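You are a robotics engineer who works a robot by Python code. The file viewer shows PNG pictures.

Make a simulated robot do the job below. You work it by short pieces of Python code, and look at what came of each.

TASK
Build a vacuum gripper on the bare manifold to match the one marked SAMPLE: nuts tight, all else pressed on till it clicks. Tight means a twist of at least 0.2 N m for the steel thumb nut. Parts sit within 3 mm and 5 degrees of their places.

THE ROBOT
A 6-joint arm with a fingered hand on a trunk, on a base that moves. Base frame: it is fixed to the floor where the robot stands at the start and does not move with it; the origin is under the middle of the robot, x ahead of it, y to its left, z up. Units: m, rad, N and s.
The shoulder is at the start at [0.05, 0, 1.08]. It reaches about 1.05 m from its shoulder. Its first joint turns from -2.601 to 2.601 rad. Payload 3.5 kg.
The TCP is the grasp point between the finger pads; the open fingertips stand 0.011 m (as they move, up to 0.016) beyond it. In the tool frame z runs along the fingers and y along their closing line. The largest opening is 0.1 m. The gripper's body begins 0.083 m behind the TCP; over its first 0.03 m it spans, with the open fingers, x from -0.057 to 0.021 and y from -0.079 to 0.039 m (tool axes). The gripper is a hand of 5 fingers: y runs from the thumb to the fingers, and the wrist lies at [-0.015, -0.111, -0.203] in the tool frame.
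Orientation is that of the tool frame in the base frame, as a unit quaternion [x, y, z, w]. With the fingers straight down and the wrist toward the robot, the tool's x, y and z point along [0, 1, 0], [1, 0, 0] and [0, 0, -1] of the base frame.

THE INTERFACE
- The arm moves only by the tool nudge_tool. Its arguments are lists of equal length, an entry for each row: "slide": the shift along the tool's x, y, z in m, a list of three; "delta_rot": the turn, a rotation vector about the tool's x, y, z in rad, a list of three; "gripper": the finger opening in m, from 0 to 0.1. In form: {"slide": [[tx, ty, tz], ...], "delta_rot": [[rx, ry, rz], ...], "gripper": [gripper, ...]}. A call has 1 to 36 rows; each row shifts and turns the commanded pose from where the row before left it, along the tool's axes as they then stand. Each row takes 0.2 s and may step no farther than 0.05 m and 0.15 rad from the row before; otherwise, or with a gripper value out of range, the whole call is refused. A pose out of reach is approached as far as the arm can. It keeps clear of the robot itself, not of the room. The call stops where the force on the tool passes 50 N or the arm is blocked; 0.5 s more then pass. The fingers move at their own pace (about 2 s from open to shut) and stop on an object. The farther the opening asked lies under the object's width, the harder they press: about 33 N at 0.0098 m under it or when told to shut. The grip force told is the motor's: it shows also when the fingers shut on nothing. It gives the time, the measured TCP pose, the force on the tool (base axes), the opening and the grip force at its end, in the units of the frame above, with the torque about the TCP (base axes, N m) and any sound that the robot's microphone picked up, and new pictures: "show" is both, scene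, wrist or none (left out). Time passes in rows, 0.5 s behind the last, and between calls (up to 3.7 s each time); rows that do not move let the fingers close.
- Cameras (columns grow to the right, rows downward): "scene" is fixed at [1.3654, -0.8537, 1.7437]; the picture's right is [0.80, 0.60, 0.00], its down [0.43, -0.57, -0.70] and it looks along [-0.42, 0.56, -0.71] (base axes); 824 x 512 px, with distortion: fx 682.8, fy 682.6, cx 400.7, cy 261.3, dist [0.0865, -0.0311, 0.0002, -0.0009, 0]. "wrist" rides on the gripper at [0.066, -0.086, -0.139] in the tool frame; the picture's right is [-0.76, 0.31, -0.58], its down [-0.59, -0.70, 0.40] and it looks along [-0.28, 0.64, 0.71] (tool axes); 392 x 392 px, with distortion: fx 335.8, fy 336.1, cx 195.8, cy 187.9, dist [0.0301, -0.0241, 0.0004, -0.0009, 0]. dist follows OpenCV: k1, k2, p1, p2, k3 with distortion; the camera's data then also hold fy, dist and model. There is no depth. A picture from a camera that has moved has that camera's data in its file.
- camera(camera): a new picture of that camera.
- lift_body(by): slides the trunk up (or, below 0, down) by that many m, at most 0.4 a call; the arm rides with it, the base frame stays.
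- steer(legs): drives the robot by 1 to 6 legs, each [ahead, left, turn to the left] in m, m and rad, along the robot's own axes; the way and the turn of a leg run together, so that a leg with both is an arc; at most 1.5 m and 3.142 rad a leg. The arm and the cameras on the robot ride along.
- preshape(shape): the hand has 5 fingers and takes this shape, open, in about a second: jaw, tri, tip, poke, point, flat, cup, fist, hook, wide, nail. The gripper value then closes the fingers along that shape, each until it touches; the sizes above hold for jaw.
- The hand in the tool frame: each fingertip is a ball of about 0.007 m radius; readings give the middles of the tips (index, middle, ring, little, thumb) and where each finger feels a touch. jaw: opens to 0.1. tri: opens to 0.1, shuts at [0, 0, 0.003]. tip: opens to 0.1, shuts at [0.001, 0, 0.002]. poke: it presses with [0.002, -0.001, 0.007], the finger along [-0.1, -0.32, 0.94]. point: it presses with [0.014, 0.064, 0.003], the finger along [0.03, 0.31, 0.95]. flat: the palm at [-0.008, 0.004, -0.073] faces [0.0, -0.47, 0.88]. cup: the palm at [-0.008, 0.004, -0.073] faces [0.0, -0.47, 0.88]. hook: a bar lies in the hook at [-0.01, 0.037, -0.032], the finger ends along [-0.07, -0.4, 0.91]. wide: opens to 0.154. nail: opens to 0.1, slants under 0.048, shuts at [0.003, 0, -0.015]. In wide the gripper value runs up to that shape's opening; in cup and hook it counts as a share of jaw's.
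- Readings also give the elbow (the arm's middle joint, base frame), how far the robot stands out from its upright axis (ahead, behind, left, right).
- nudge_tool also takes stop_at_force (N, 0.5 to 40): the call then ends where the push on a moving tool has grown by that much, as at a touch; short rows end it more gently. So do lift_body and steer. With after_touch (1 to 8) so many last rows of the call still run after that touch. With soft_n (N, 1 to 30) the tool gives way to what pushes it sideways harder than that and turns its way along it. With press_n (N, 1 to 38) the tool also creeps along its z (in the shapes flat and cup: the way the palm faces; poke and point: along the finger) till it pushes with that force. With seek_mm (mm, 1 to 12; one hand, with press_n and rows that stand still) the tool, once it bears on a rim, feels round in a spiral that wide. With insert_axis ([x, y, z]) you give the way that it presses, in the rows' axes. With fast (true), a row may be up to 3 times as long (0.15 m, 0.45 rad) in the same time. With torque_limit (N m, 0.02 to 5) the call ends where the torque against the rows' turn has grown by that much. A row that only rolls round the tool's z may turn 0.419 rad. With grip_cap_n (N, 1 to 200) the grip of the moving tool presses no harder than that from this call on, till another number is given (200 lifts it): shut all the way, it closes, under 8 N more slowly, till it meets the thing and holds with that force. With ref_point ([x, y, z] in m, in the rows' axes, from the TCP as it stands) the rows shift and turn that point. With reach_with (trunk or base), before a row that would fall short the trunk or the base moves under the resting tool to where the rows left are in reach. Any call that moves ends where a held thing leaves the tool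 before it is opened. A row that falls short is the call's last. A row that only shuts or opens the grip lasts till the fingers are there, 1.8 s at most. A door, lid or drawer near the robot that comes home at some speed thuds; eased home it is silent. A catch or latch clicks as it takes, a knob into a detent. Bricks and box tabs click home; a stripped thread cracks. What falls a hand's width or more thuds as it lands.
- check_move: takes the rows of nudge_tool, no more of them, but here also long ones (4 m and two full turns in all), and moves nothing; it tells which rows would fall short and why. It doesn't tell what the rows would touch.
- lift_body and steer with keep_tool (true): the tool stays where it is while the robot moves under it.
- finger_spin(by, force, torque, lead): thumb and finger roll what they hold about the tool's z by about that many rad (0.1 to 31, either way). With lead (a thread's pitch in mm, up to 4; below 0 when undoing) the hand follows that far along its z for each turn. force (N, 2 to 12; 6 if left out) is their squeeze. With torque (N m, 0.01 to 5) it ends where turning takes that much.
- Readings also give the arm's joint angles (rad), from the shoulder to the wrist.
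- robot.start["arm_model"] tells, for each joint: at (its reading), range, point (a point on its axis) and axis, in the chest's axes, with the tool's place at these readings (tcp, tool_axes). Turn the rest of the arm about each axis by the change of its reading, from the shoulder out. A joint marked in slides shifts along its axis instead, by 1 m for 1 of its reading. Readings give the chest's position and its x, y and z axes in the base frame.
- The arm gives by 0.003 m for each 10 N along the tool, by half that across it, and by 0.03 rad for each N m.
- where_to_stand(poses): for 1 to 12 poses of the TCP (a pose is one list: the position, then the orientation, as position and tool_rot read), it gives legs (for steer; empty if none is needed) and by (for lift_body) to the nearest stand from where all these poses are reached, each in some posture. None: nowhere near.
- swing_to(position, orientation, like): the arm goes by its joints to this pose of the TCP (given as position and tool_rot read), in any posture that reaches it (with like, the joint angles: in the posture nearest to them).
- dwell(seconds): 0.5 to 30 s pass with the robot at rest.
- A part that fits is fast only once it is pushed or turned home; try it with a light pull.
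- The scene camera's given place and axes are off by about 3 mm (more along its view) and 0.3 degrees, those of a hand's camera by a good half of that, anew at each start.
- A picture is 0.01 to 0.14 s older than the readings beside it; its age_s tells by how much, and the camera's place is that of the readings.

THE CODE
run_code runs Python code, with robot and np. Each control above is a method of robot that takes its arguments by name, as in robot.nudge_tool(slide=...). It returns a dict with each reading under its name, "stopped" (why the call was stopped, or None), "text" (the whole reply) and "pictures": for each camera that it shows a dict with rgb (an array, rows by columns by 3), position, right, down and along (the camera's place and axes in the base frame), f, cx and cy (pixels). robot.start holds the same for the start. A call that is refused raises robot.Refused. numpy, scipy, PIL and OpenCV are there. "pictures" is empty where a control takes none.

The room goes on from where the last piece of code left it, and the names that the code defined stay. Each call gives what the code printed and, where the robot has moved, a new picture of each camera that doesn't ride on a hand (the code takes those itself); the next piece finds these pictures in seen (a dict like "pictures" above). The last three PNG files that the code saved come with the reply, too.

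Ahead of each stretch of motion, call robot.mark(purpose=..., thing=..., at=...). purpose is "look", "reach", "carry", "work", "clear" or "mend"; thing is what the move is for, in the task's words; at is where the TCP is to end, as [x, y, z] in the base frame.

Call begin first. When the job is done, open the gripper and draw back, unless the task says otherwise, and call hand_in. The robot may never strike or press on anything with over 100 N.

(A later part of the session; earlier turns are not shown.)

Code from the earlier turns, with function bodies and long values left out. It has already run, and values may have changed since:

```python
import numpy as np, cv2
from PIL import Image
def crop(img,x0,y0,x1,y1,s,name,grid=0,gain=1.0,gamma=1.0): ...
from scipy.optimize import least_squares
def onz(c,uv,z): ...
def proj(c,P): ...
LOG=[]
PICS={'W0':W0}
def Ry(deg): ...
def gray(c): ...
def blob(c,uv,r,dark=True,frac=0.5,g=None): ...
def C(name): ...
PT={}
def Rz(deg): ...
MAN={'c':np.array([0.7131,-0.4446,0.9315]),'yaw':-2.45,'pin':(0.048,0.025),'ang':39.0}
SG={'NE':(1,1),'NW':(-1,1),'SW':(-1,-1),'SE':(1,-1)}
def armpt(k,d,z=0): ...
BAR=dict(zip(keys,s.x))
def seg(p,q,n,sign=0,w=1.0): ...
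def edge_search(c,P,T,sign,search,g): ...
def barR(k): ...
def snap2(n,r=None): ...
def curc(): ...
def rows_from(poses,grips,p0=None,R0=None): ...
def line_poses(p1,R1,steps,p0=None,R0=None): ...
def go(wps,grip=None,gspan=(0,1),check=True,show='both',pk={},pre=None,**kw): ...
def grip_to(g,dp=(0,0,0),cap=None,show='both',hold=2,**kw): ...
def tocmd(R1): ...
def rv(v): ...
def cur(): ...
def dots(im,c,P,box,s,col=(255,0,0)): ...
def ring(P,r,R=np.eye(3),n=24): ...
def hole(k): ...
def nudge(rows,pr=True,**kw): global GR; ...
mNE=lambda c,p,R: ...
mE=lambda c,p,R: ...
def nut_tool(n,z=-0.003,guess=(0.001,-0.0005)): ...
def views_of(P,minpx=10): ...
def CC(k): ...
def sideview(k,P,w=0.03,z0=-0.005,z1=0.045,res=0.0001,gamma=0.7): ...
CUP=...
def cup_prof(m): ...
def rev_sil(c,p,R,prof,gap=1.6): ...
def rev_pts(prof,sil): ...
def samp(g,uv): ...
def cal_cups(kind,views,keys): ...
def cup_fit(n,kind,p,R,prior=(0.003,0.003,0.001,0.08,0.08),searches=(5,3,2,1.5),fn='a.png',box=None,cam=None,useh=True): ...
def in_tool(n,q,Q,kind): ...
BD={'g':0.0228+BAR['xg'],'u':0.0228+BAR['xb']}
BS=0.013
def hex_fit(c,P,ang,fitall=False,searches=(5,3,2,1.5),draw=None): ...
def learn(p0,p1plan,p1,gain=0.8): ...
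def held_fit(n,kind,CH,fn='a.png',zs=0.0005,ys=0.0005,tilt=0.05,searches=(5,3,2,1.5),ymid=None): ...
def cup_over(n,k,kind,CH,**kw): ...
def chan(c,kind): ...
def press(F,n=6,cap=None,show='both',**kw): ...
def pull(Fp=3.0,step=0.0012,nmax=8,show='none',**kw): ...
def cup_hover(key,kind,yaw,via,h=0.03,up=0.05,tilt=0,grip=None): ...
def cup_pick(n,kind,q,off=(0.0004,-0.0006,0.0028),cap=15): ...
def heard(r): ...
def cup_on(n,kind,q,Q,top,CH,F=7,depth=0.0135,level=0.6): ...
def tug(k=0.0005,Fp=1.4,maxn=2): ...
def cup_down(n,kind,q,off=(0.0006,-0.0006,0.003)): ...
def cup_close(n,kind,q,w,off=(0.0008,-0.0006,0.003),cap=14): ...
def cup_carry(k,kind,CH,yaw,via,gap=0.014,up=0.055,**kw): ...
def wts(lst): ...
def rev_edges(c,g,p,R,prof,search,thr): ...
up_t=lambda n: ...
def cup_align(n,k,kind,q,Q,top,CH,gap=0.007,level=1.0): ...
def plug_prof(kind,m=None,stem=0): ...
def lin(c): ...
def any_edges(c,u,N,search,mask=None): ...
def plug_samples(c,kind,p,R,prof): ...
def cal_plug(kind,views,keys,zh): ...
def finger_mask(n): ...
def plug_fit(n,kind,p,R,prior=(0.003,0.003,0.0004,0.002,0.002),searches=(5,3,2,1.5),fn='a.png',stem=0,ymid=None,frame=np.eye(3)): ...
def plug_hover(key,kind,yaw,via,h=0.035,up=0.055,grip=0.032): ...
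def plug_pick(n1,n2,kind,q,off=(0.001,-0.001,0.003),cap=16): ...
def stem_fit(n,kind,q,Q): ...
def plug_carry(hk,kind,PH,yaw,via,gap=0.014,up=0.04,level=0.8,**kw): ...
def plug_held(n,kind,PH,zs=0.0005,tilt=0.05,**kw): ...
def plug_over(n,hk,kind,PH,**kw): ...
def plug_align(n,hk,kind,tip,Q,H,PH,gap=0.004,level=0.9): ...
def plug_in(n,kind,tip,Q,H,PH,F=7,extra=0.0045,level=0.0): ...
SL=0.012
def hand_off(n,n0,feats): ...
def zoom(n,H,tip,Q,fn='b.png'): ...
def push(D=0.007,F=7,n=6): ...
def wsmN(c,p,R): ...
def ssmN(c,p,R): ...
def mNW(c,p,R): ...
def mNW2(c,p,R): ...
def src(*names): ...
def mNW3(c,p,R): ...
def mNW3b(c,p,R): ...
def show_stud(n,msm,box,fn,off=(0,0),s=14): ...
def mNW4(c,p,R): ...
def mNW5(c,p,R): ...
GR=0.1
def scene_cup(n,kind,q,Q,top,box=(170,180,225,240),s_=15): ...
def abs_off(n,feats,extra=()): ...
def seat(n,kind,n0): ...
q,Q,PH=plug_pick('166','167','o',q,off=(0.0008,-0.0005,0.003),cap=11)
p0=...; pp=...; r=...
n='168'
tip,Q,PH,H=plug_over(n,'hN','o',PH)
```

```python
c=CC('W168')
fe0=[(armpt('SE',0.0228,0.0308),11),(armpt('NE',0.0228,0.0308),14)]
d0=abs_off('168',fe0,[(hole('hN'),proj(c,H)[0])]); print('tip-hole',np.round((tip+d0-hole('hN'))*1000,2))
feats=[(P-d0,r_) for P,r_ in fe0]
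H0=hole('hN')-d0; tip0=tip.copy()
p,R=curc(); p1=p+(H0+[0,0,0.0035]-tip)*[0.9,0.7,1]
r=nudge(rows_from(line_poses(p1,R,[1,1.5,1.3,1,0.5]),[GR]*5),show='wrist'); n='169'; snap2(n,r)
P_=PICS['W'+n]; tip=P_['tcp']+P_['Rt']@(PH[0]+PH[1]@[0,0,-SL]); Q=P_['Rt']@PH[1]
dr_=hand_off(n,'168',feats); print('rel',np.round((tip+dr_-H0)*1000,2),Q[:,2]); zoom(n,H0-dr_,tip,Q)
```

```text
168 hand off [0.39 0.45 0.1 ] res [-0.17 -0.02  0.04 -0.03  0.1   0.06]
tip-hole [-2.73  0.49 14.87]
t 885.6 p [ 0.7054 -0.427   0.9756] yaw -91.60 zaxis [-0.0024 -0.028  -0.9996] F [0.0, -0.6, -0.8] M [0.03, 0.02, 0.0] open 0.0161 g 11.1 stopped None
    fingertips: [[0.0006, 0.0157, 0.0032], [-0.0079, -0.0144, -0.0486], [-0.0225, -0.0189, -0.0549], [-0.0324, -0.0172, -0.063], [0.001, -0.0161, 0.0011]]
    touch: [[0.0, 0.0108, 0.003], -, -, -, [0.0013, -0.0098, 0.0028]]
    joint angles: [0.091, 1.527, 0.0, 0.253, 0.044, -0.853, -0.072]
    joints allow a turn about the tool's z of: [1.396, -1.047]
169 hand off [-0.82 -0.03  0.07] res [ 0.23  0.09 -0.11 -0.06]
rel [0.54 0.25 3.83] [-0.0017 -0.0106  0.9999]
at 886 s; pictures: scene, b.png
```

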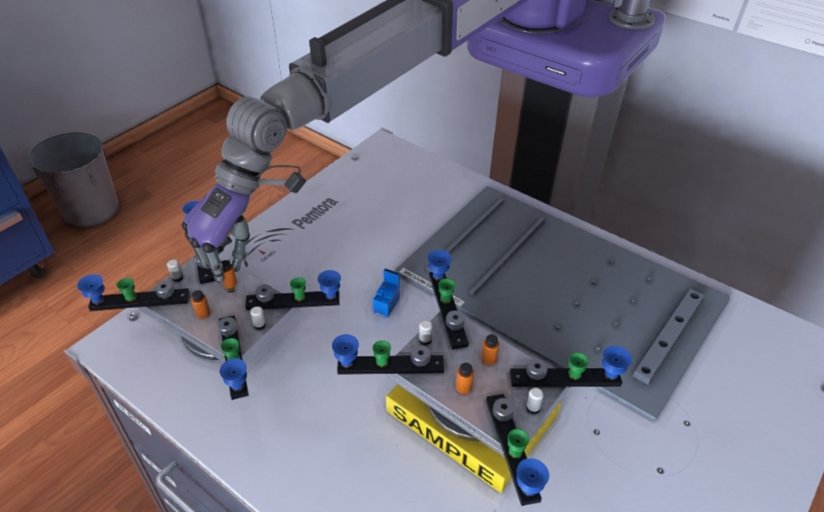

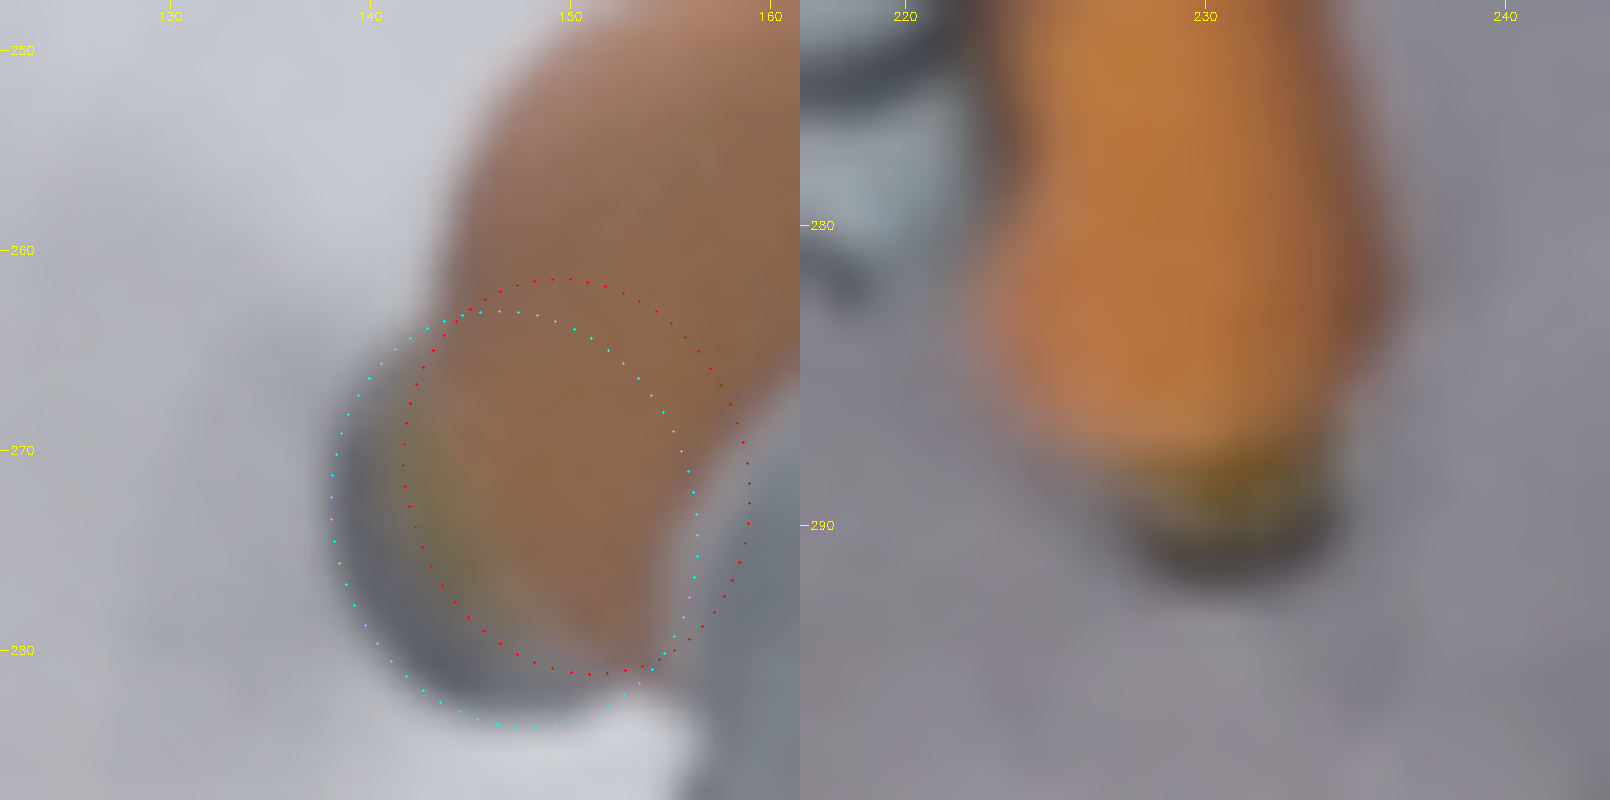

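```python
p,R=curc(); d=np.array([-0.0003,-0.00015,0])
robot.mark(purpose='work',thing='orange plug',at=[float(p[0]),float(p[1]),float(p[2]-0.0158)])
poses=[(p+d+[0,0,-0.001*(i+1)],R) for i in range(12)]
r=nudge(rows_from(poses,[GR]*len(poses)),stop_at_force=3,show='both')
n='170'; snap2(n,r); P_=PICS['W'+n]; tip=P_['tcp']+P_['Rt']@(PH[0]+PH[1]@[0,0,-SL]); Q=P_['Rt']@PH[1]
dr_=hand_off(n,'168',feats); print('rel',np.round((tip+dr_-H0)*1000,2),Q[:,2]); zoom(n,H0-dr_,tip,Q)
```

```text
t 888.4 p [ 0.7063 -0.4268  0.9657] yaw -91.60 zaxis [-0.0024 -0.028  -0.9996] F [-0.8, -0.1, 0.0] M [-0.02, 0.0, 0.01] open 0.0157 g 11.5 stopped None
    fingertips: [[0.0006, 0.0157, 0.0032], [-0.0079, -0.0144, -0.0486], [-0.0225, -0.0189, -0.0549], [-0.0324, -0.0172, -0.063], [0.0004, -0.0155, 0.0015]]
    touch: [[-0.0008, 0.0107, 0.0031], -, -, -, [0.0011, -0.0094, 0.0035]]
    joint angles: [0.091, 1.511, 0.0, 0.253, 0.045, -0.838, -0.073]
    joints allow a turn about the tool's z of: [1.396, -1.047]
170 hand off [-0.84 -0.55 -0.33] res [ 0.06  0.07 -0.04 -0.04]
rel [ 0.03  0.45 -7.99] [-0.0015 -0.0101  0.9999]
at 888 s; pictures: scene, b.png
```

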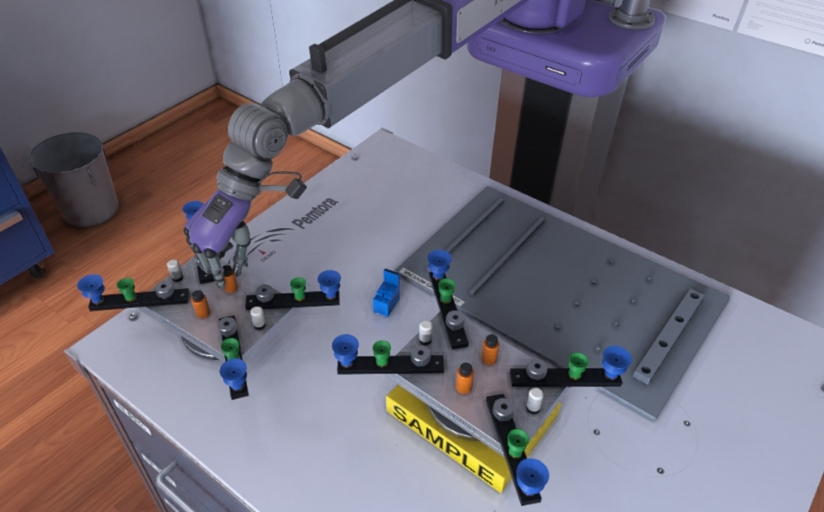

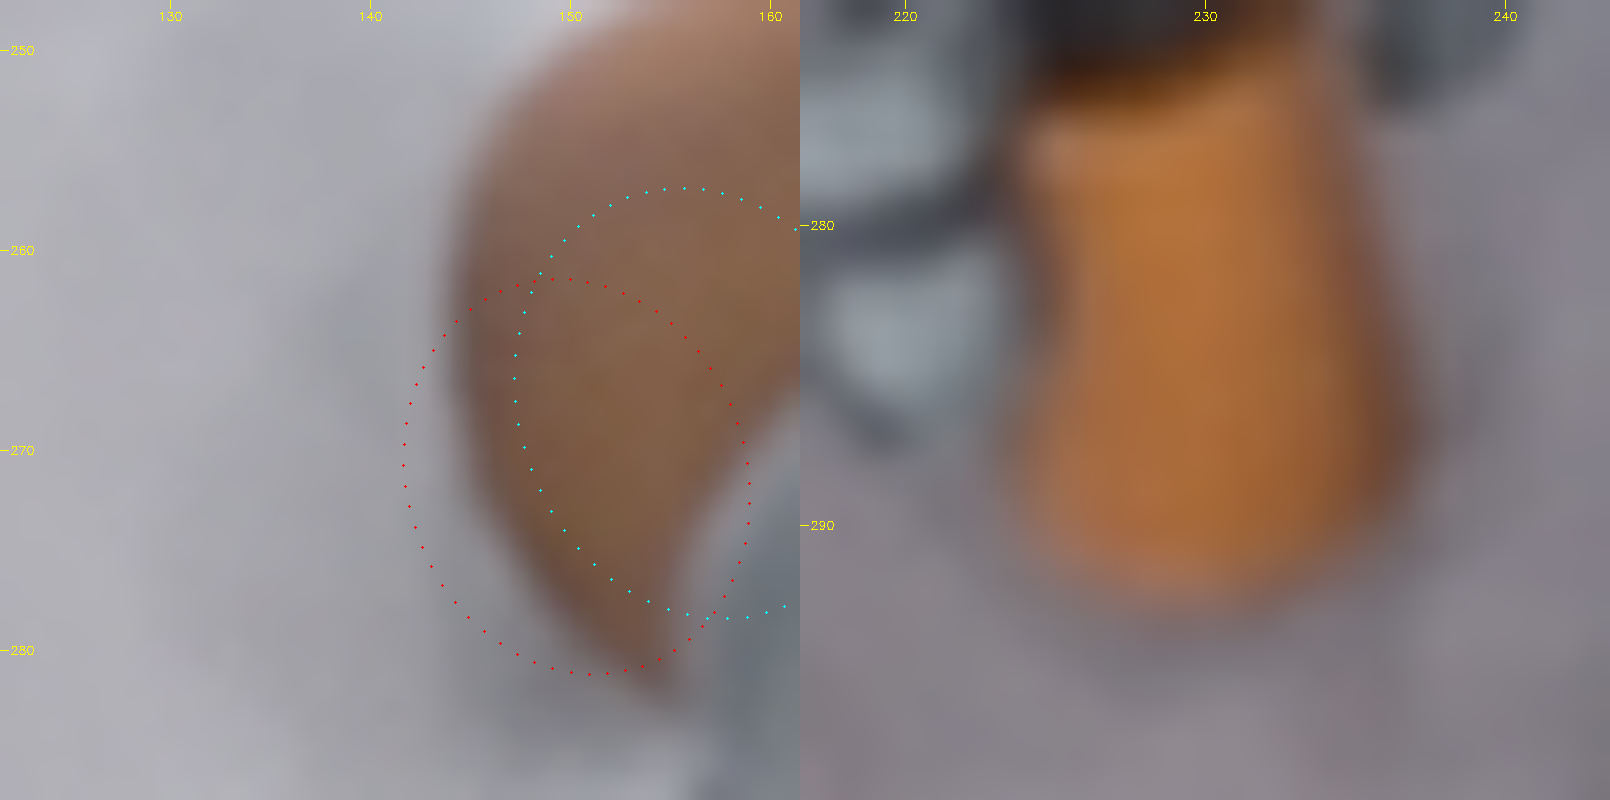

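```python
r=push(0.009,6.5,n=7); print(heard(r))
def seat2(n,kind,n0):
    dr_=hand_off(n,n0,feats); q,Q,PH2,dr=plug_fit(n,kind,H0-dr_,np.eye(3),prior=(0.00002,0.00002,0.002,0.0005,0.0005)); print(n,'shoulder-hole',np.round((q+dr_-H0)*1000,2))
n='171'; snap2(n,r); seat2(n,'o','168')
if heard(r):
    r,F=tug(k=0.0005,maxn=3)
    n='172'; snap2(n); seat2(n,'o','168')
```

```text
t 890.4 p [ 0.7033 -0.4267  0.9601] yaw -91.60 zaxis [-0.0024 -0.028  -0.9996] F [-1.0, 0.2, 2.7] M [0.03, -0.05, 0.01] open 0.0161 g 10.8 stopped stopped in row 7: the force on the tool changed by as much as was asked; the commanded pose now lies on the row's line, as far along as the tool got
    fingertips: [[0.0006, 0.0157, 0.0032], [-0.0079, -0.0144, -0.0486], [-0.0225, -0.0189, -0.0549], [-0.0324, -0.0172, -0.063], [-0.0002, -0.0144, 0.0019]]
    touch: [[0.0007, 0.0106, 0.003], -, -, -, [-0.0004, -0.0103, 0.003]]
    joint angles: [0.091, 1.506, 0.0, 0.253, 0.045, -0.831, -0.073]
    joints allow a turn about the tool's z of: [1.396, -1.047]
    heard: snap
    stopped in row 7: the force on the tool changed by as much as was asked; the commanded pose now lies on the row's line, as far along as the tool got
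['heard: snap']
171 hand off [-0.07 -0.8  -0.14] res [ 0.08  0.07 -0.05 -0.05]
plug shoulder [ 0.7046 -0.4269  0.9328] axis [ 0. -0.  1.] | grip point in tool [0.4 0.7 2. ] axis in tool [-0.001  0.029 -1.   ] bias 0.11 n 73 med 0.35
171 shoulder-hole [-0.01  0.01  0.59]
rose 2.0 mm, force [-1.1 -0.8 -1.1] [-0.6, 0.4, -1.8] z 0.9606 [] None
172 hand off [ 0.19 -0.6  -0.12] res [ 0.2   0.12 -0.11 -0.08]
plug shoulder [ 0.7043 -0.4271  0.9327] axis [ 0. -0.  1.] | grip point in tool [0.2 0.7 2.3] axis in tool [-0.001  0.029 -1.   ] bias 0.08 n 67 med 0.27
172 shoulder-hole [-0.01  0.01  0.52]
at 891 s; pictures: scene, a.png
```

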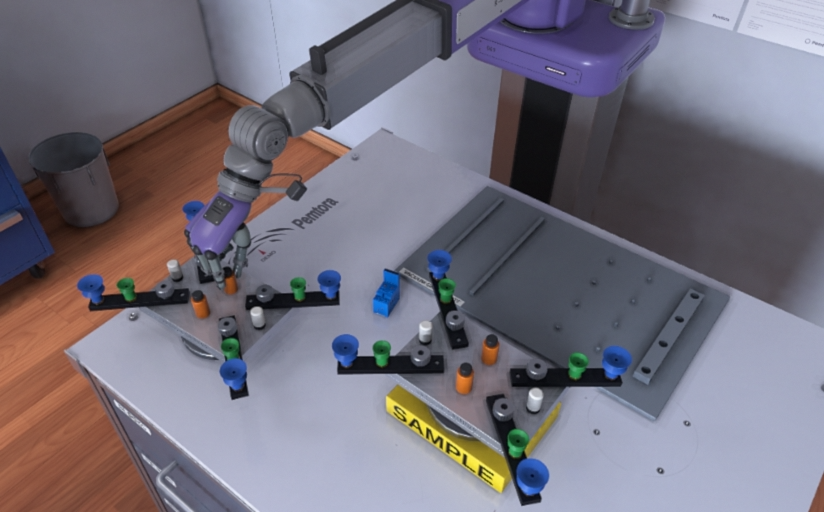

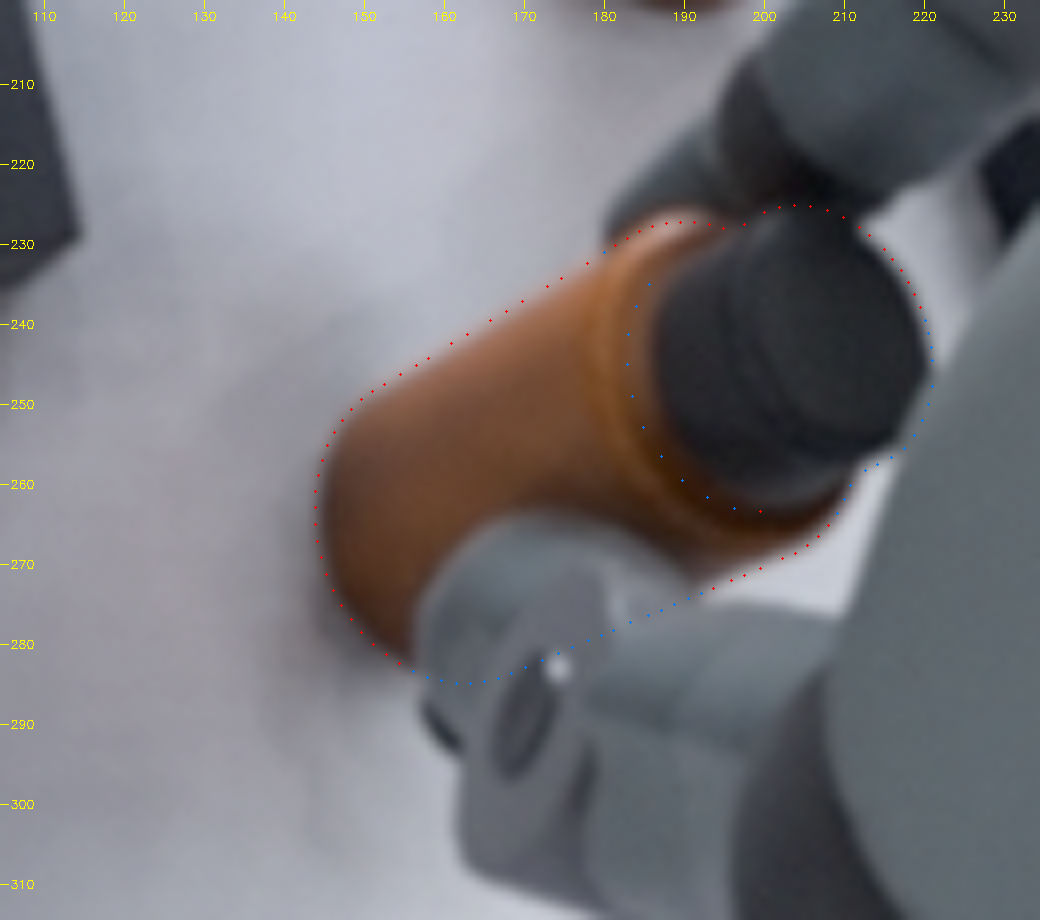

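```python
mask,mi=finger_mask('172')
c0=CC('W172'); P0_=PICS['W172']
def cam_at(p,R):
    c=dict(c0); T=R@P0_['Rt'].T
    c['position']=p+T@(c0['position']-P0_['tcp'])
    for k in('right','down','along'): c[k]=T@c0[k]
    return c
pts=np.array([armpt(k,BD['u'],0.042) for k in SG]+[armpt(k,BD['g'],0.035) for k in SG]+[armpt(k,0.0228,0.031) for k in SG])
best=[]
for x in np.arange(0.54,0.80,0.03):
  for y in(-0.34,-0.30,-0.26,-0.22):
    for z in(1.12,1.16,1.2):
      for yaw in(-100,-90,-80,-70,-60):
        c=cam_at(np.array([x,y,z]),Ry(yaw)); u=proj(c,pts)
        inside=(u.min(1)>12)&(u.max(1)<380); hand=(u[:,1]>np.interp(u[:,0],[135,170,280,392],[392,205,90,115]))&(u[:,0]>135)
        best.append(((inside&~hand).sum(),-z,-abs(yaw+92)-100*abs(x-0.7),x,y,z,yaw))
best.sort(reverse=True); print(np.round(best[:8],3))
```

```text
[[ 11.    -1.2  -22.     0.6   -0.22   1.2  -80.  ]
 [ 11.    -1.2  -38.     0.54  -0.22   1.2  -70.  ]
 [ 10.    -1.16 -35.     0.57  -0.26   1.16 -70.  ]
 [ 10.    -1.16 -48.     0.54  -0.26   1.16 -60.  ]
 [ 10.    -1.16 -48.     0.54  -0.3    1.16 -60.  ]
 [ 10.    -1.2   -9.     0.63  -0.26   1.2  -90.  ]
 [ 10.    -1.2  -25.     0.57  -0.26   1.2  -80.  ]
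 [ 10.    -1.2  -35.     0.57  -0.22   1.2  -70.  ]]
at 891 s; pictures: none, as the robot has not moved
```

```python
p,R=curc(); end=np.array([0.63,-0.24,1.19])
robot.mark(purpose='clear',thing='orange plug',at=list(map(float,end)))
r=grip_to(0.034,hold=0,show='none'); print(heard(r))
p,R=curc()
r=go([(p+[0,0,0.075],R),(end,tocmd(Ry(-86)))],grip=0.08,gspan=(0.4,1),pk=dict(vstart=0.008,vend=0.01)); print(heard(r))
n='173'; snap2(n,r)
Image.fromarray(PICS['W'+n]['rgb']).resize((980,980),Image.BICUBIC).save('b.png')
crop(PICS['S'+n]['rgb'],70,190,350,410,4,'a.png',20);
crop(PICS['S'+n]['rgb'],320,240,640,512,4,'c.png',20);
```

```text
t 893.1 p [ 0.7061 -0.4274  0.9621] yaw -91.60 zaxis [-0.0024 -0.028  -0.9996] F [-0.2, -0.4, 0.3] M [-0.03, -0.01, -0.02] open 0.036 g 0.0 stopped None
    mean force: [-0.17, -0.09, -0.58]
    fingertips: [[-0.0008, 0.0243, 0.0048], [-0.0089, -0.0124, -0.0336], [-0.0236, -0.017, -0.041], [-0.0332, -0.0157, -0.0506], [0.0007, -0.0253, 0.0031]]
    joint angles: [0.091, 1.508, 0.0, 0.253, 0.045, -0.833, -0.073]
    joints allow a turn about the tool's z of: [1.396, -1.047]
[]
t 895.8 p [ 0.6316 -0.2378  1.1893] yaw -86.22 zaxis [ 0.0021 -0.0019 -1.    ] F [-0.4, -0.3, -0.3] M [0.02, 0.02, -0.01] open 0.0865 g 0.0 stopped None
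    fingertips: [[-0.0005, 0.0462, 0.002], [-0.0087, -0.0113, -0.0321], [-0.0236, -0.017, -0.041], [-0.0337, -0.016, -0.0489], [-0.0004, -0.0468, 0.0031]]
    joint angles: [0.269, 1.885, 0.0, 0.117, 0.208, -1.269, -0.325]
    joints allow a turn about the tool's z of: [1.92, -0.698]
[]
at 896 s; pictures: scene, b.png, a.png, c.png
```

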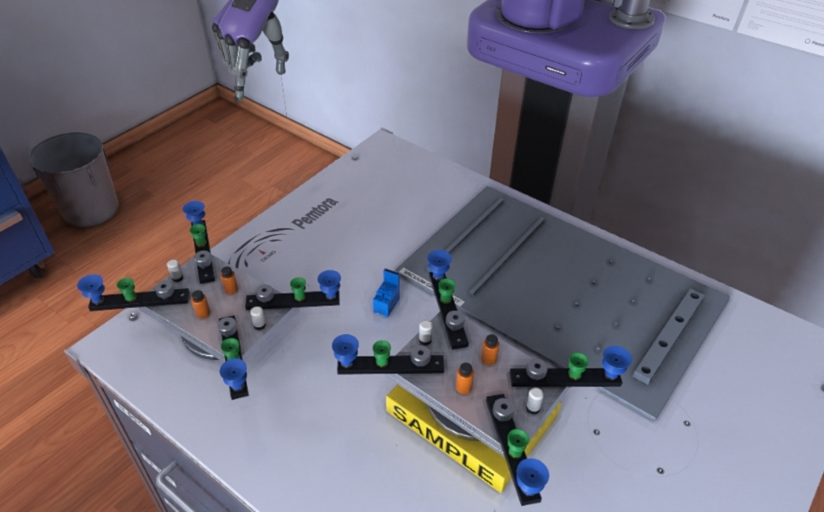

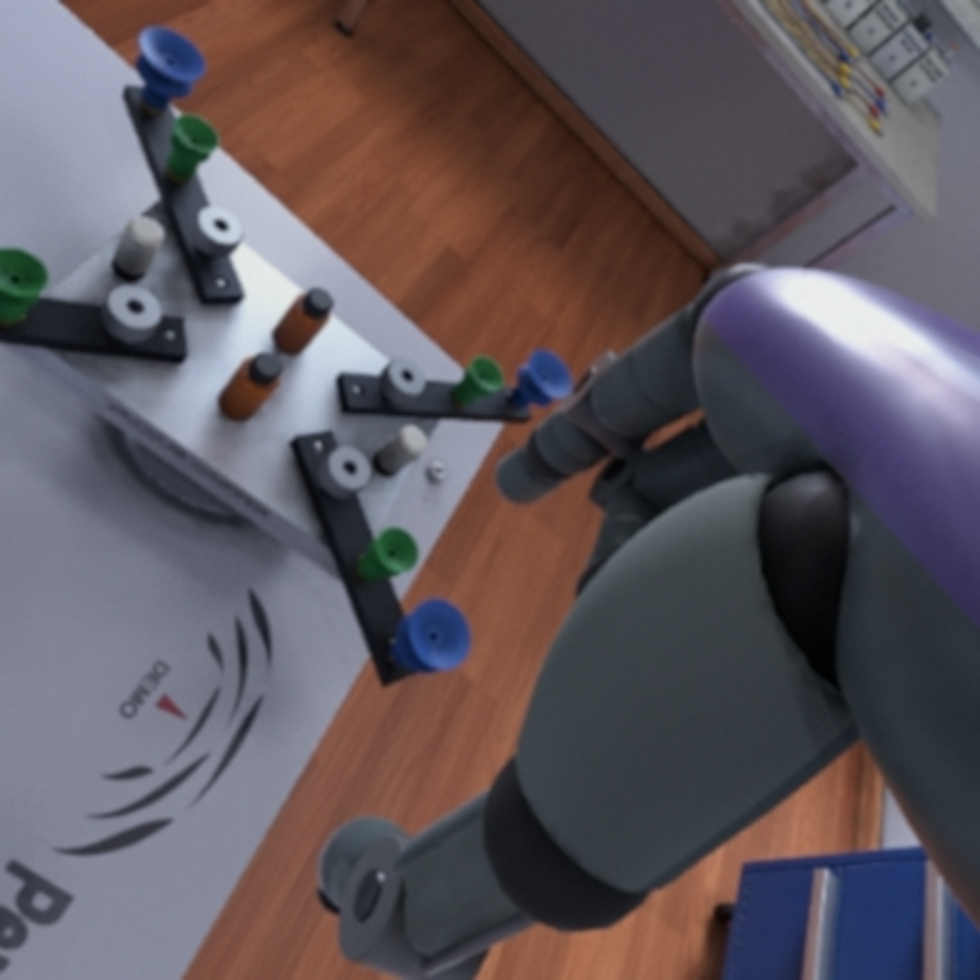

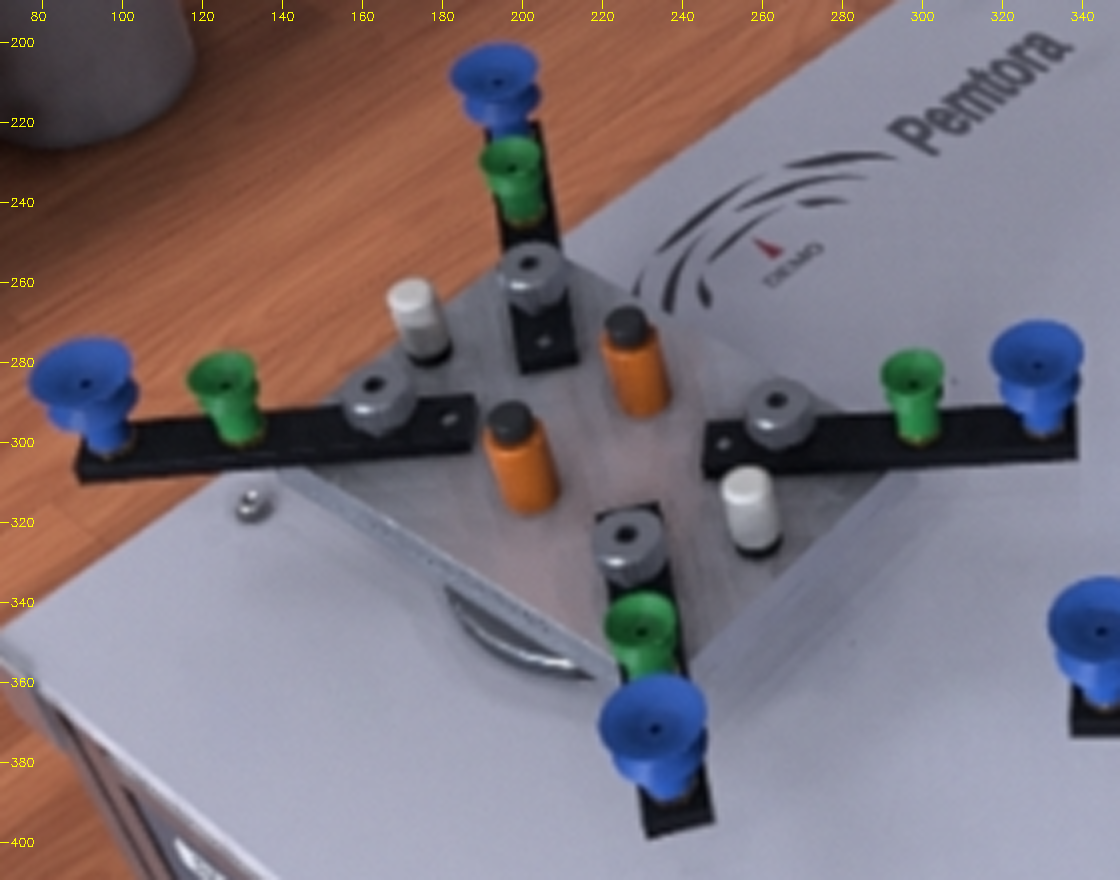

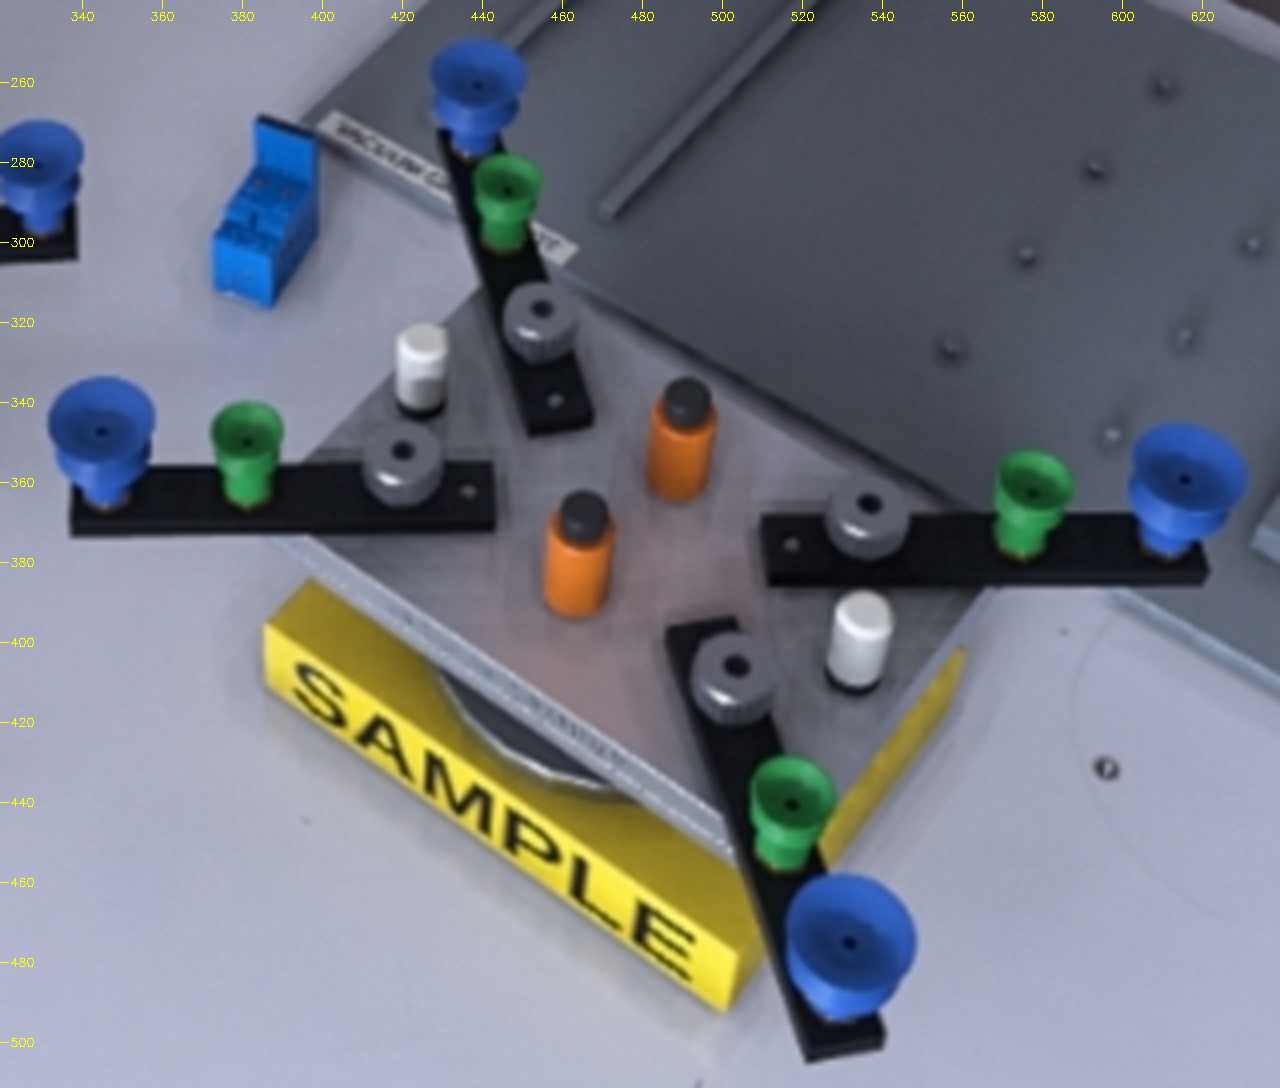

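```python
ZU=BS+CUP['u']['zh']; ZG=BS+CUP['g']['zh']; ZN=0.0308
def avg_scene(N=6):
    ims=[robot.camera(camera='scene')['pictures']['scene'] for i in range(N)]
    d=dict(ims[0]); d['rgb']=np.mean([i['rgb'].astype(float) for i in ims],0).round().astype(np.uint8); return d
PICS['S174']=avg_scene(); cs=C('S174')
def measure(c,uvs,z0,rs):
    out={}
    for (k,kind),uv in uvs.items():
        r_=rs[kind]; u=blob(c,blob(c,uv,r_+0.5),r_); out[k,kind]=onz(c,u,z0+{'n':ZN,'g':ZG,'u':ZU}[kind])[:2]
    return out
def report(out,name):
    ks=[k for k in SG if (k,'n') in out]; a=np.radians(MAN['ang'])
    Qn=np.array([[SG[k][0]*(MAN['pin'][0]+0.0228*np.cos(a)),SG[k][1]*(MAN['pin'][1]+0.0228*np.sin(a))] for k in ks]); Pn=np.array([out[k,'n'] for k in ks])
    s=least_squares(lambda x:(Qn@Rz(x[2])[:2,:2].T*x[3]+x[:2]-Pn).ravel()*1000,[*Pn.mean(0),0,1],x_scale=[1e-3,1e-3,1,0.01]); x=s.x
    print(name,'centre',np.round(x[:2],4),'yaw %.2f scale %.4f'%(x[2],x[3]),'res',np.round(s.fun,1))
    for k in SG:
        row=[]
        for kind,nom in(('g',(106.1,73.2)),('u',(143.0,103.9))):
            if (k,kind) in out:
                L=Rz(-x[2])[:2,:2]@(out[k,kind]-x[:2])*1000; e=L-np.array(nom)*SG[k]; d=np.array([np.cos(a),np.sin(a)])*SG[k]
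                row.append('%s %s along %.1f across(ccw) %.1f |%.1f|'%(kind,np.round(L,1),e@d,e@[-d[1],d[0]],np.linalg.norm(e)))
        print('  ',k,' ; '.join(row))
uvs={(k,kind):proj(cs,armpt(k,d,z))[0] for k in SG for kind,d,z in(('n',0.0228,ZN),('g',BD['g'],ZG),('u',BD['u'],ZU))}
uvs.update({('NW','u'):(193.7,210),('NE','u'):(329,281),('SE','u'):(233.3,371.7),('SW','u'):(91,285.5),('NW','g'):(197.5,231.7),('NE','g'):(298,285.5),('SE','g'):(230,347.5),('SW','g'):(126,285.7)})
report(measure(cs,uvs,MAN['c'][2],{'n':4.5,'g':2.5,'u':2.8}),'built/scene')
cw=CC('W173'); uvw={(k,kind):proj(cw,armpt(k,d,z))[0] for k in SG for kind,d,z in(('n',0.0228,ZN),('g',BD['g'],ZG),('u',BD['u'],ZU)) if (k,kind)!=('NE','u')}
report(measure(cw,uvw,MAN['c'][2],{'n':5.5,'g':3,'u':3.2}),'built/wrist')
uvS={('NW','u'):(439,261),('NW','g'):(446.3,287),('NW','n'):(455,316.7),('SW','u'):(345,347.3),('SW','g'):(381.3,350),('SW','n'):(420.3,352.3),('NE','u'):(615.6,359.3),('NE','g'):(577.7,362.7),('NE','n'):(537,365.5),('SE','u'):(532,475),('SE','g'):(517.3,440.5),('SE','n'):(503.7,406)}
report(measure(cs,uvS,0.974,{'n':5,'g':2.8,'u':3}),'sample/scene')
```

```text
built/scene centre [ 0.7059 -0.4565] yaw 2.65 scale 1.0006 res [-0.   0.   0.   0.1  0.  -0.1 -0.  -0. ]
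   NE g [107.   72.8] along 0.4 across(ccw) -0.8 |0.9| ; u [144.8 102.6] along 0.6 across(ccw) -2.1 |2.2|
   NW g [-108.8   72.7] along 1.8 across(ccw) 2.1 |2.8| ; u [-145.6  103. ] along 1.4 across(ccw) 2.4 |2.8|
   SW g [-107.3  -73.8] along 1.3 across(ccw) -0.3 |1.4| ; u [-143.6 -105.1] along 1.2 across(ccw) 0.5 |1.3|
   SE g [105.6 -71.3] along -1.6 across(ccw) 1.1 |1.9| ; u [ 143.4 -101.6] along -1.1 across(ccw) 2.0 |2.3|
built/wrist centre [ 0.7068 -0.4568] yaw 2.71 scale 0.9980 res [-0.  -0.1 -0.1  0.1  0.1 -0.   0.  -0. ]
   NE g [107.7  71.1] along -0.1 across(ccw) -2.6 |2.6|
   NW g [-107.3   70.9] along -0.5 across(ccw) 2.6 |2.6| ; u [-144.9  101.4] along -0.2 across(ccw) 3.1 |3.1|
   SW g [-107.9  -80. ] along 5.8 across(ccw) 4.1 |7.1| ; u [-137.5  -91. ] along -12.4 across(ccw) -6.4 |14.0|
   SE g [105.5 -76.7] along 1.8 across(ccw) -3.0 |3.5| ; u [ 146.4 -112.9] along 8.3 across(ccw) -4.7 |9.6|
sample/scene centre [ 1.1176 -0.3543] yaw -1.95 scale 0.9981 res [-0.2  0.1  0.1  0.3  0.1 -0.2 -0.  -0.1]
   NE g [106.  74.] along 0.4 across(ccw) 0.7 |0.8| ; u [142.7 104.5] along 0.2 across(ccw) 0.6 |0.6|
   NW g [-106.3   73.9] along 0.6 across(ccw) -0.4 |0.7| ; u [-143.   104.6] along 0.5 across(ccw) -0.5 |0.7|
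   SW g [-106.6  -72.6] along -0.0 across(ccw) -0.8 |0.8| ; u [-143.5 -103.3] along 0.1 across(ccw) -0.8 |0.8|
   SE g [105.7 -72.5] along -0.7 across(ccw) 0.2 |0.8| ; u [ 142.7 -103.2] along -0.7 across(ccw) 0.3 |0.7|
at 901 s; pictures: none, as the robot has not moved
```

```python
def frame_from_nuts(c,uvn,z0,r_):
    a=np.radians(MAN['ang']); ks=list(SG)
    Qn=np.array([[SG[k][0]*(MAN['pin'][0]+0.0228*np.cos(a)),SG[k][1]*(MAN['pin'][1]+0.0228*np.sin(a))] for k in ks]); Pn=np.array([onz(c,blob(c,blob(c,uvn[k],r_+.5),r_),z0+ZN)[:2] for k in ks])
    s=least_squares(lambda x:(Qn@Rz(x[2])[:2,:2].T+x[:2]-Pn).ravel()*1000,[*Pn.mean(0),0],x_scale=[1e-3,1e-3,1]); return dict(c=np.array([*s.x[:2],z0]),yaw=s.x[2])
def bars_fit(c,F,name,box,fn,s_=4,extra_mask=None):
    global MAN
    keep=dict(MAN); MAN=dict(MAN); MAN.update(F); H_,W_=c['rgb'].shape[:2]; occ=np.zeros((H_*4,W_*4),np.uint8)
    def hull(P,prof):
        u=np.vstack([proj(c,ring(P+[0,0,z],r_,n=24)) for z,r_ in prof]); cv2.fillConvexPoly(occ,cv2.convexHull(np.round((u+.5)*4).astype(np.int32)),1)
    for k in SG:
        hull(armpt(k,0.0228),[(0.010,0.009),(0.018,0.014),(0.031,0.014)]); hull(armpt(k,BD['g']),[(0.010,0.010),(0.03,0.0135),(0.042,0.0145)]); hull(armpt(k,BD['u']),[(0.010,0.011),(0.032,0.019),(0.05,0.021)])
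    for k,rr,hh in(('hW',0.01,0.036),('hE',0.01,0.036),('hN',0.012,0.046),('hS',0.012,0.046)): hull(hole(k),[(0,rr),(hh,rr)])
    occ=cv2.dilate(occ,np.ones((11,11))); g=gray(c).astype(np.float32); im=crop(c['rgb'],*box,s_,fn,20,gamma=0.8); res={}
    a,b,w,t=BAR['a'],BAR['b'],BAR['w']/2,BAR['t']
    for k in SG:
        p0,R0=armpt(k,0.0228,t),barR(k); v=R0.T@(c['position']-p0); sm=[]
        zs=lambda vis:-t if vis>0 else 0
        sm+=seg((-a+.002,-w,zs(-v[1]-w)),(b-.002,-w,zs(-v[1]-w)),70)+seg((b,-w+.002,zs(v[0]-b)),(b,w-.002,zs(v[0]-b)),10)+seg((b-.002,w,zs(v[1]-w)),(-a+.002,w,zs(v[1]-w)),70)+seg((-a,w-.002,zs(-v[0]-a)),(-a,-w+.002,zs(-v[0]-a)),10)
        P=np.array([s[0] for s in sm]); T=np.array([s[1] for s in sm]); x=np.zeros(4); ps=lambda x:(p0+R0@[x[0],x[1],0],R0@rv([0,0,x[2]]))
        for se in(2.5,1.8,1.3):
            p,R=ps(x); uv,un,ww=edge_search(c,P@R.T+p,T@R.T,np.ones(len(P)),se,g); u=np.round((uv+.5)*4).astype(int).clip(0,[W_*4-1,H_*4-1]); ww=ww*(occ[u[:,1],u[:,0]]==0)
            if extra_mask: ww=ww*extra_mask(uv)
            def f(x):
                p,R=ps(x); return np.concatenate([ww*(((proj(c,P@R.T+p)-uv)*un).sum(1)+x[3])/0.2,x/[0.002,0.002,0.05,0.5]])
            s=least_squares(f,x,loss='cauchy',f_scale=se,x_scale=[1e-3,1e-3,0.01,0.1]); x=s.x
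        sd=np.sqrt(np.diag(np.linalg.pinv(s.jac.T@s.jac))); p,R=ps(x); dots(im,c,(P@R.T+p)[ww>0.3],box,s_)
        print(name,k,'stud along %.2f across %.2f  angle %.2f (sd %.2f) outer across %.2f bias %.2f n %d med %.2f'%(x[0]*1e3,x[1]*1e3,np.degrees(x[2]),np.degrees(sd[2]),(x[1]+x[2]*BAR['xb'])*1e3,x[3],(ww>0.3).sum(),np.median(np.abs(s.fun[:-4][ww>0.3]))*0.2)); res[k]=x
    Image.fromarray(im).save(fn); MAN=keep; return res
Fb=frame_from_nuts(cs,{k:uvs[k,'n'] for k in SG},MAN['c'][2],4.5); Fs=frame_from_nuts(cs,{k:uvS[k,'n'] for k in SG},0.974,5); print(Fb,Fs)
rb=bars_fit(cs,Fb,'built',(70,190,350,410),'a.png'); rs=bars_fit(cs,Fs,'sample',(320,240,640,512),'b.png')
```

```text
{'c': array([ 0.7059, -0.4565,  0.9321]), 'yaw': np.float64(2.6496209125446475)} {'c': array([ 1.1176, -0.3543,  0.974 ]), 'yaw': np.float64(-1.953269957487484)}
built NE stud along 1.12 across -0.92  angle -1.11 (sd 0.10) outer across -2.88 bias -0.24 n 98 med 0.07
built NW stud along -0.36 across 0.69  angle 0.94 (sd 0.11) outer across 2.34 bias -0.38 n 53 med 0.08
built SW stud along 1.03 across 0.16  angle 0.66 (sd 0.07) outer across 1.33 bias -0.27 n 98 med 0.08
built SE stud along 0.54 across 0.32  angle 1.27 (sd 0.09) outer across 2.56 bias -0.44 n 28 med 0.02
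sample NE stud along 0.05 across -0.28  angle -0.10 (sd 0.06) outer across -0.46 bias -0.28 n 94 med 0.08
sample NW stud along -0.06 across 0.01  angle -0.30 (sd 0.10) outer across -0.52 bias -0.20 n 88 med 0.12
sample SW stud along -0.15 across 0.14  angle -0.12 (sd 0.08) outer across -0.07 bias -0.27 n 107 med 0.14
sample SE stud along 0.43 across -0.09  angle 0.05 (sd 0.05) outer across 0.01 bias -0.19 n 89 med 0.08
at 901 s; pictures: a.png, b.png
```

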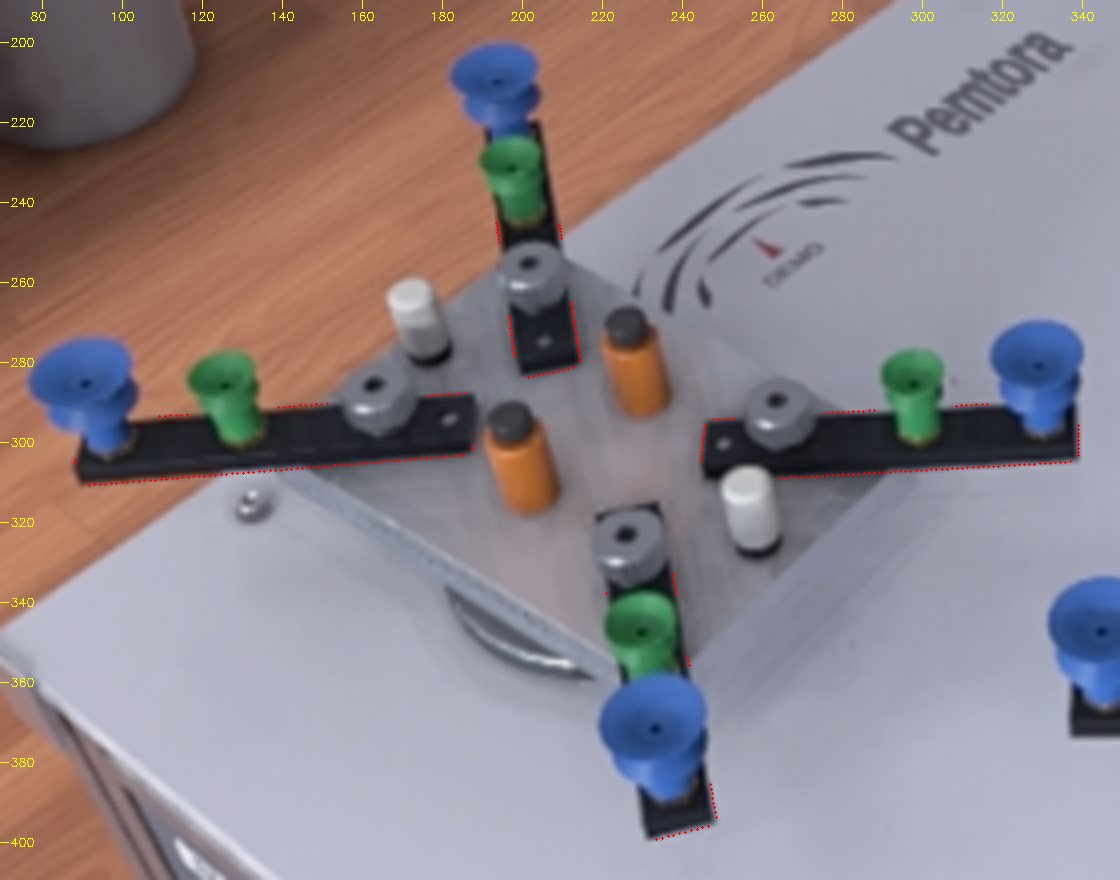

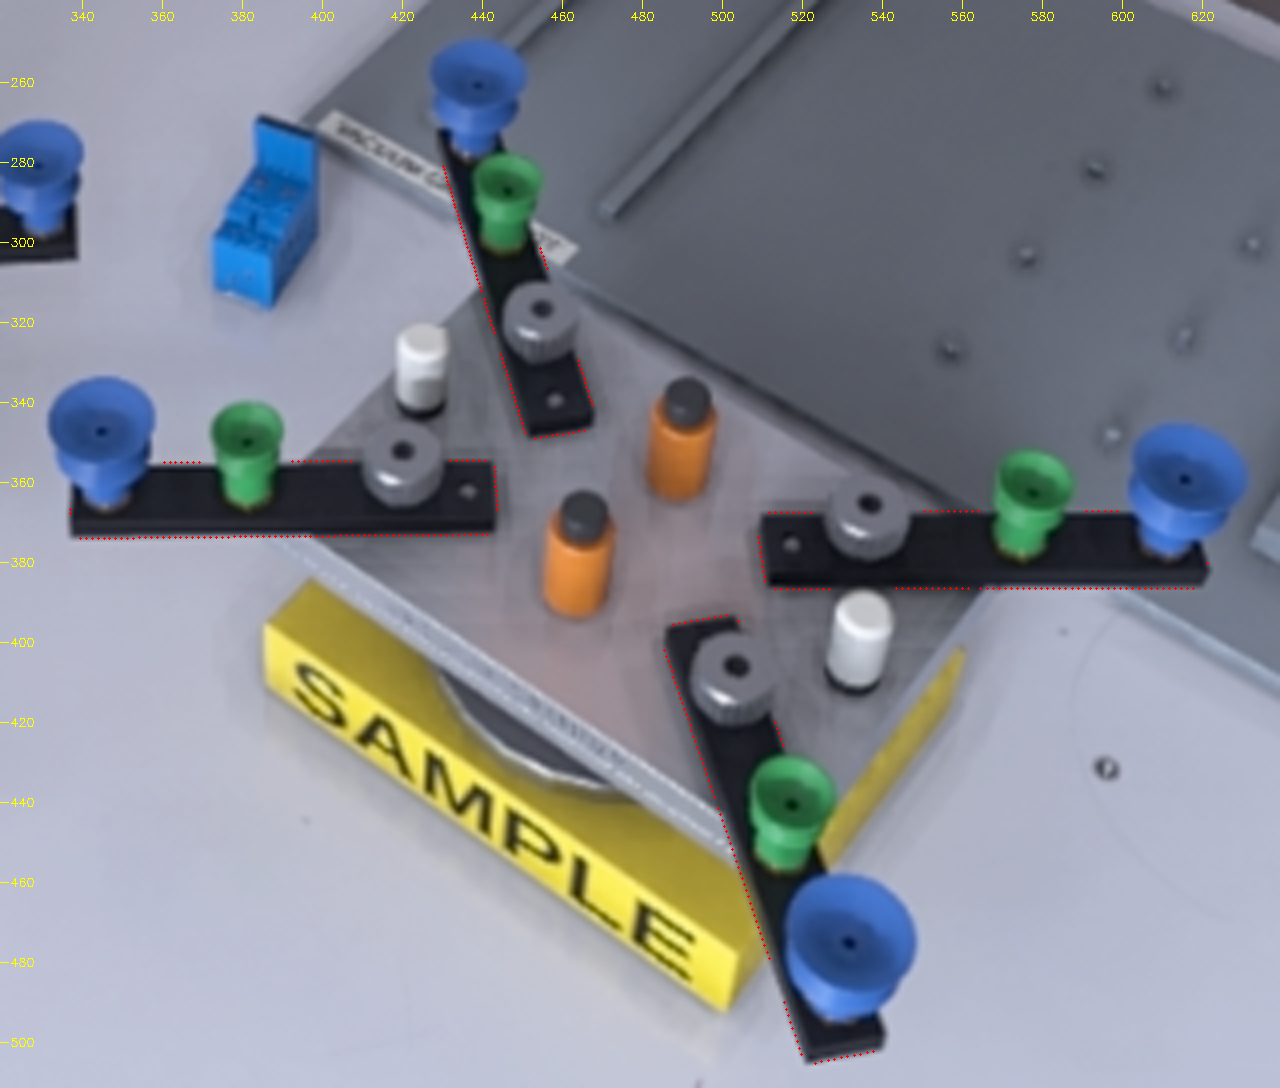

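```python
def heights(c,F,res,name,box,fn):
    global MAN
    keep=dict(MAN); MAN=dict(MAN); MAN.update(F); im=crop(c['rgb'],*box,4,fn,20,gamma=0.8); g=c['rgb'].astype(np.float32); out=[]
    for k in SG:
        x=res[k]; p=armpt(k,0.0228)+barR(k)@[x[0],x[1],0]; R=barR(k)@rv([0,0,x[2]])
        for kind,d in(('g',BAR['xg']),('u',BAR['xb'])):
            m=CUP[kind]; P0=p+R@[d,0,BS+m['L']]; az=np.degrees(np.arctan2(*(c['position']-P0)[1::-1]))
            th=np.radians(az+np.arange(80,281,8.)); D=np.stack([np.cos(th),np.sin(th),0*th],1); T=np.stack([-np.sin(th),np.cos(th),0*th],1); y=np.zeros(3)
            side=np.array([-np.sin(np.radians(az)),np.cos(np.radians(az)),0]); pts=lambda y:P0+[0,0,y[0]]+side*y[1]+D*(m['rim']+y[2])
            gc=chan(c,kind).astype(np.float32)
            for se in(2.5,1.5):
                uv,un,w=edge_search(c,pts(y),T,np.zeros(len(th)),se,gc)
                s=least_squares(lambda y:np.concatenate([w*((proj(c,pts(y))-uv)*un).sum(1)/0.25,y/[0.004,0.002,0.001]]),y,loss='cauchy',f_scale=se,x_scale=1e-3); y=s.x
            dots(im,c,pts(y),box,4); out.append('%s-%s dz %.1f side %.1f dr %.1f'%(k,kind,y[0]*1e3,y[1]*1e3,y[2]*1e3))
    print(name); print('\n'.join(out)); Image.fromarray(im).save(fn); MAN=keep
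heights(cs,Fb,rb,'built',(70,190,350,410),'a.png'); heights(cs,Fs,rs,'sample',(320,240,640,512),'b.png')
print([(e['clock'],heard(e)[0][7:]) for e in LOG if heard(e)])
a=PICS['S0']['rgb'].astype(float); b=PICS['S174']['rgb'].astype(float)
Image.fromarray(np.vstack([a,b]).astype(np.uint8)).save('c.png')
```

```text
built
NE-g dz 1.5 side -0.4 dr -0.4
NE-u dz 1.1 side -1.2 dr -0.5
NW-g dz 1.2 side 1.2 dr 0.4
NW-u dz 0.8 side -0.2 dr -0.3
SW-g dz 0.9 side 0.5 dr -0.6
SW-u dz 0.6 side 1.1 dr -0.2
SE-g dz 2.8 side 0.3 dr -0.1
SE-u dz 4.0 side 0.1 dr -0.6
sample
NE-g dz 0.8 side -0.3 dr -0.1
NE-u dz 0.3 side -1.0 dr -0.1
NW-g dz 0.6 side -0.5 dr 0.0
NW-u dz -0.5 side -0.2 dr -0.1
SW-g dz 0.6 side -0.1 dr -0.3
SW-u dz 0.8 side 1.1 dr -0.5
SE-g dz 1.4 side -0.6 dr 0.1
SE-u dz 2.5 side -1.2 dr -0.0
[(452.0, 'snap'), (453.9, 'pop'), (456.0, 'snap'), (481.8, 'snap'), (502.3, 'snap'), (525.4, 'snap'), (547.0, 'snap'), (589.5, 'snap'), (614.5, 'snap'), (791.2, 'snap'), (814.8, 'snap'), (840.5, 'snap'), (865.4, 'snap'), (890.4, 'snap')]
at 901 s; pictures: a.png, b.png, c.png
```

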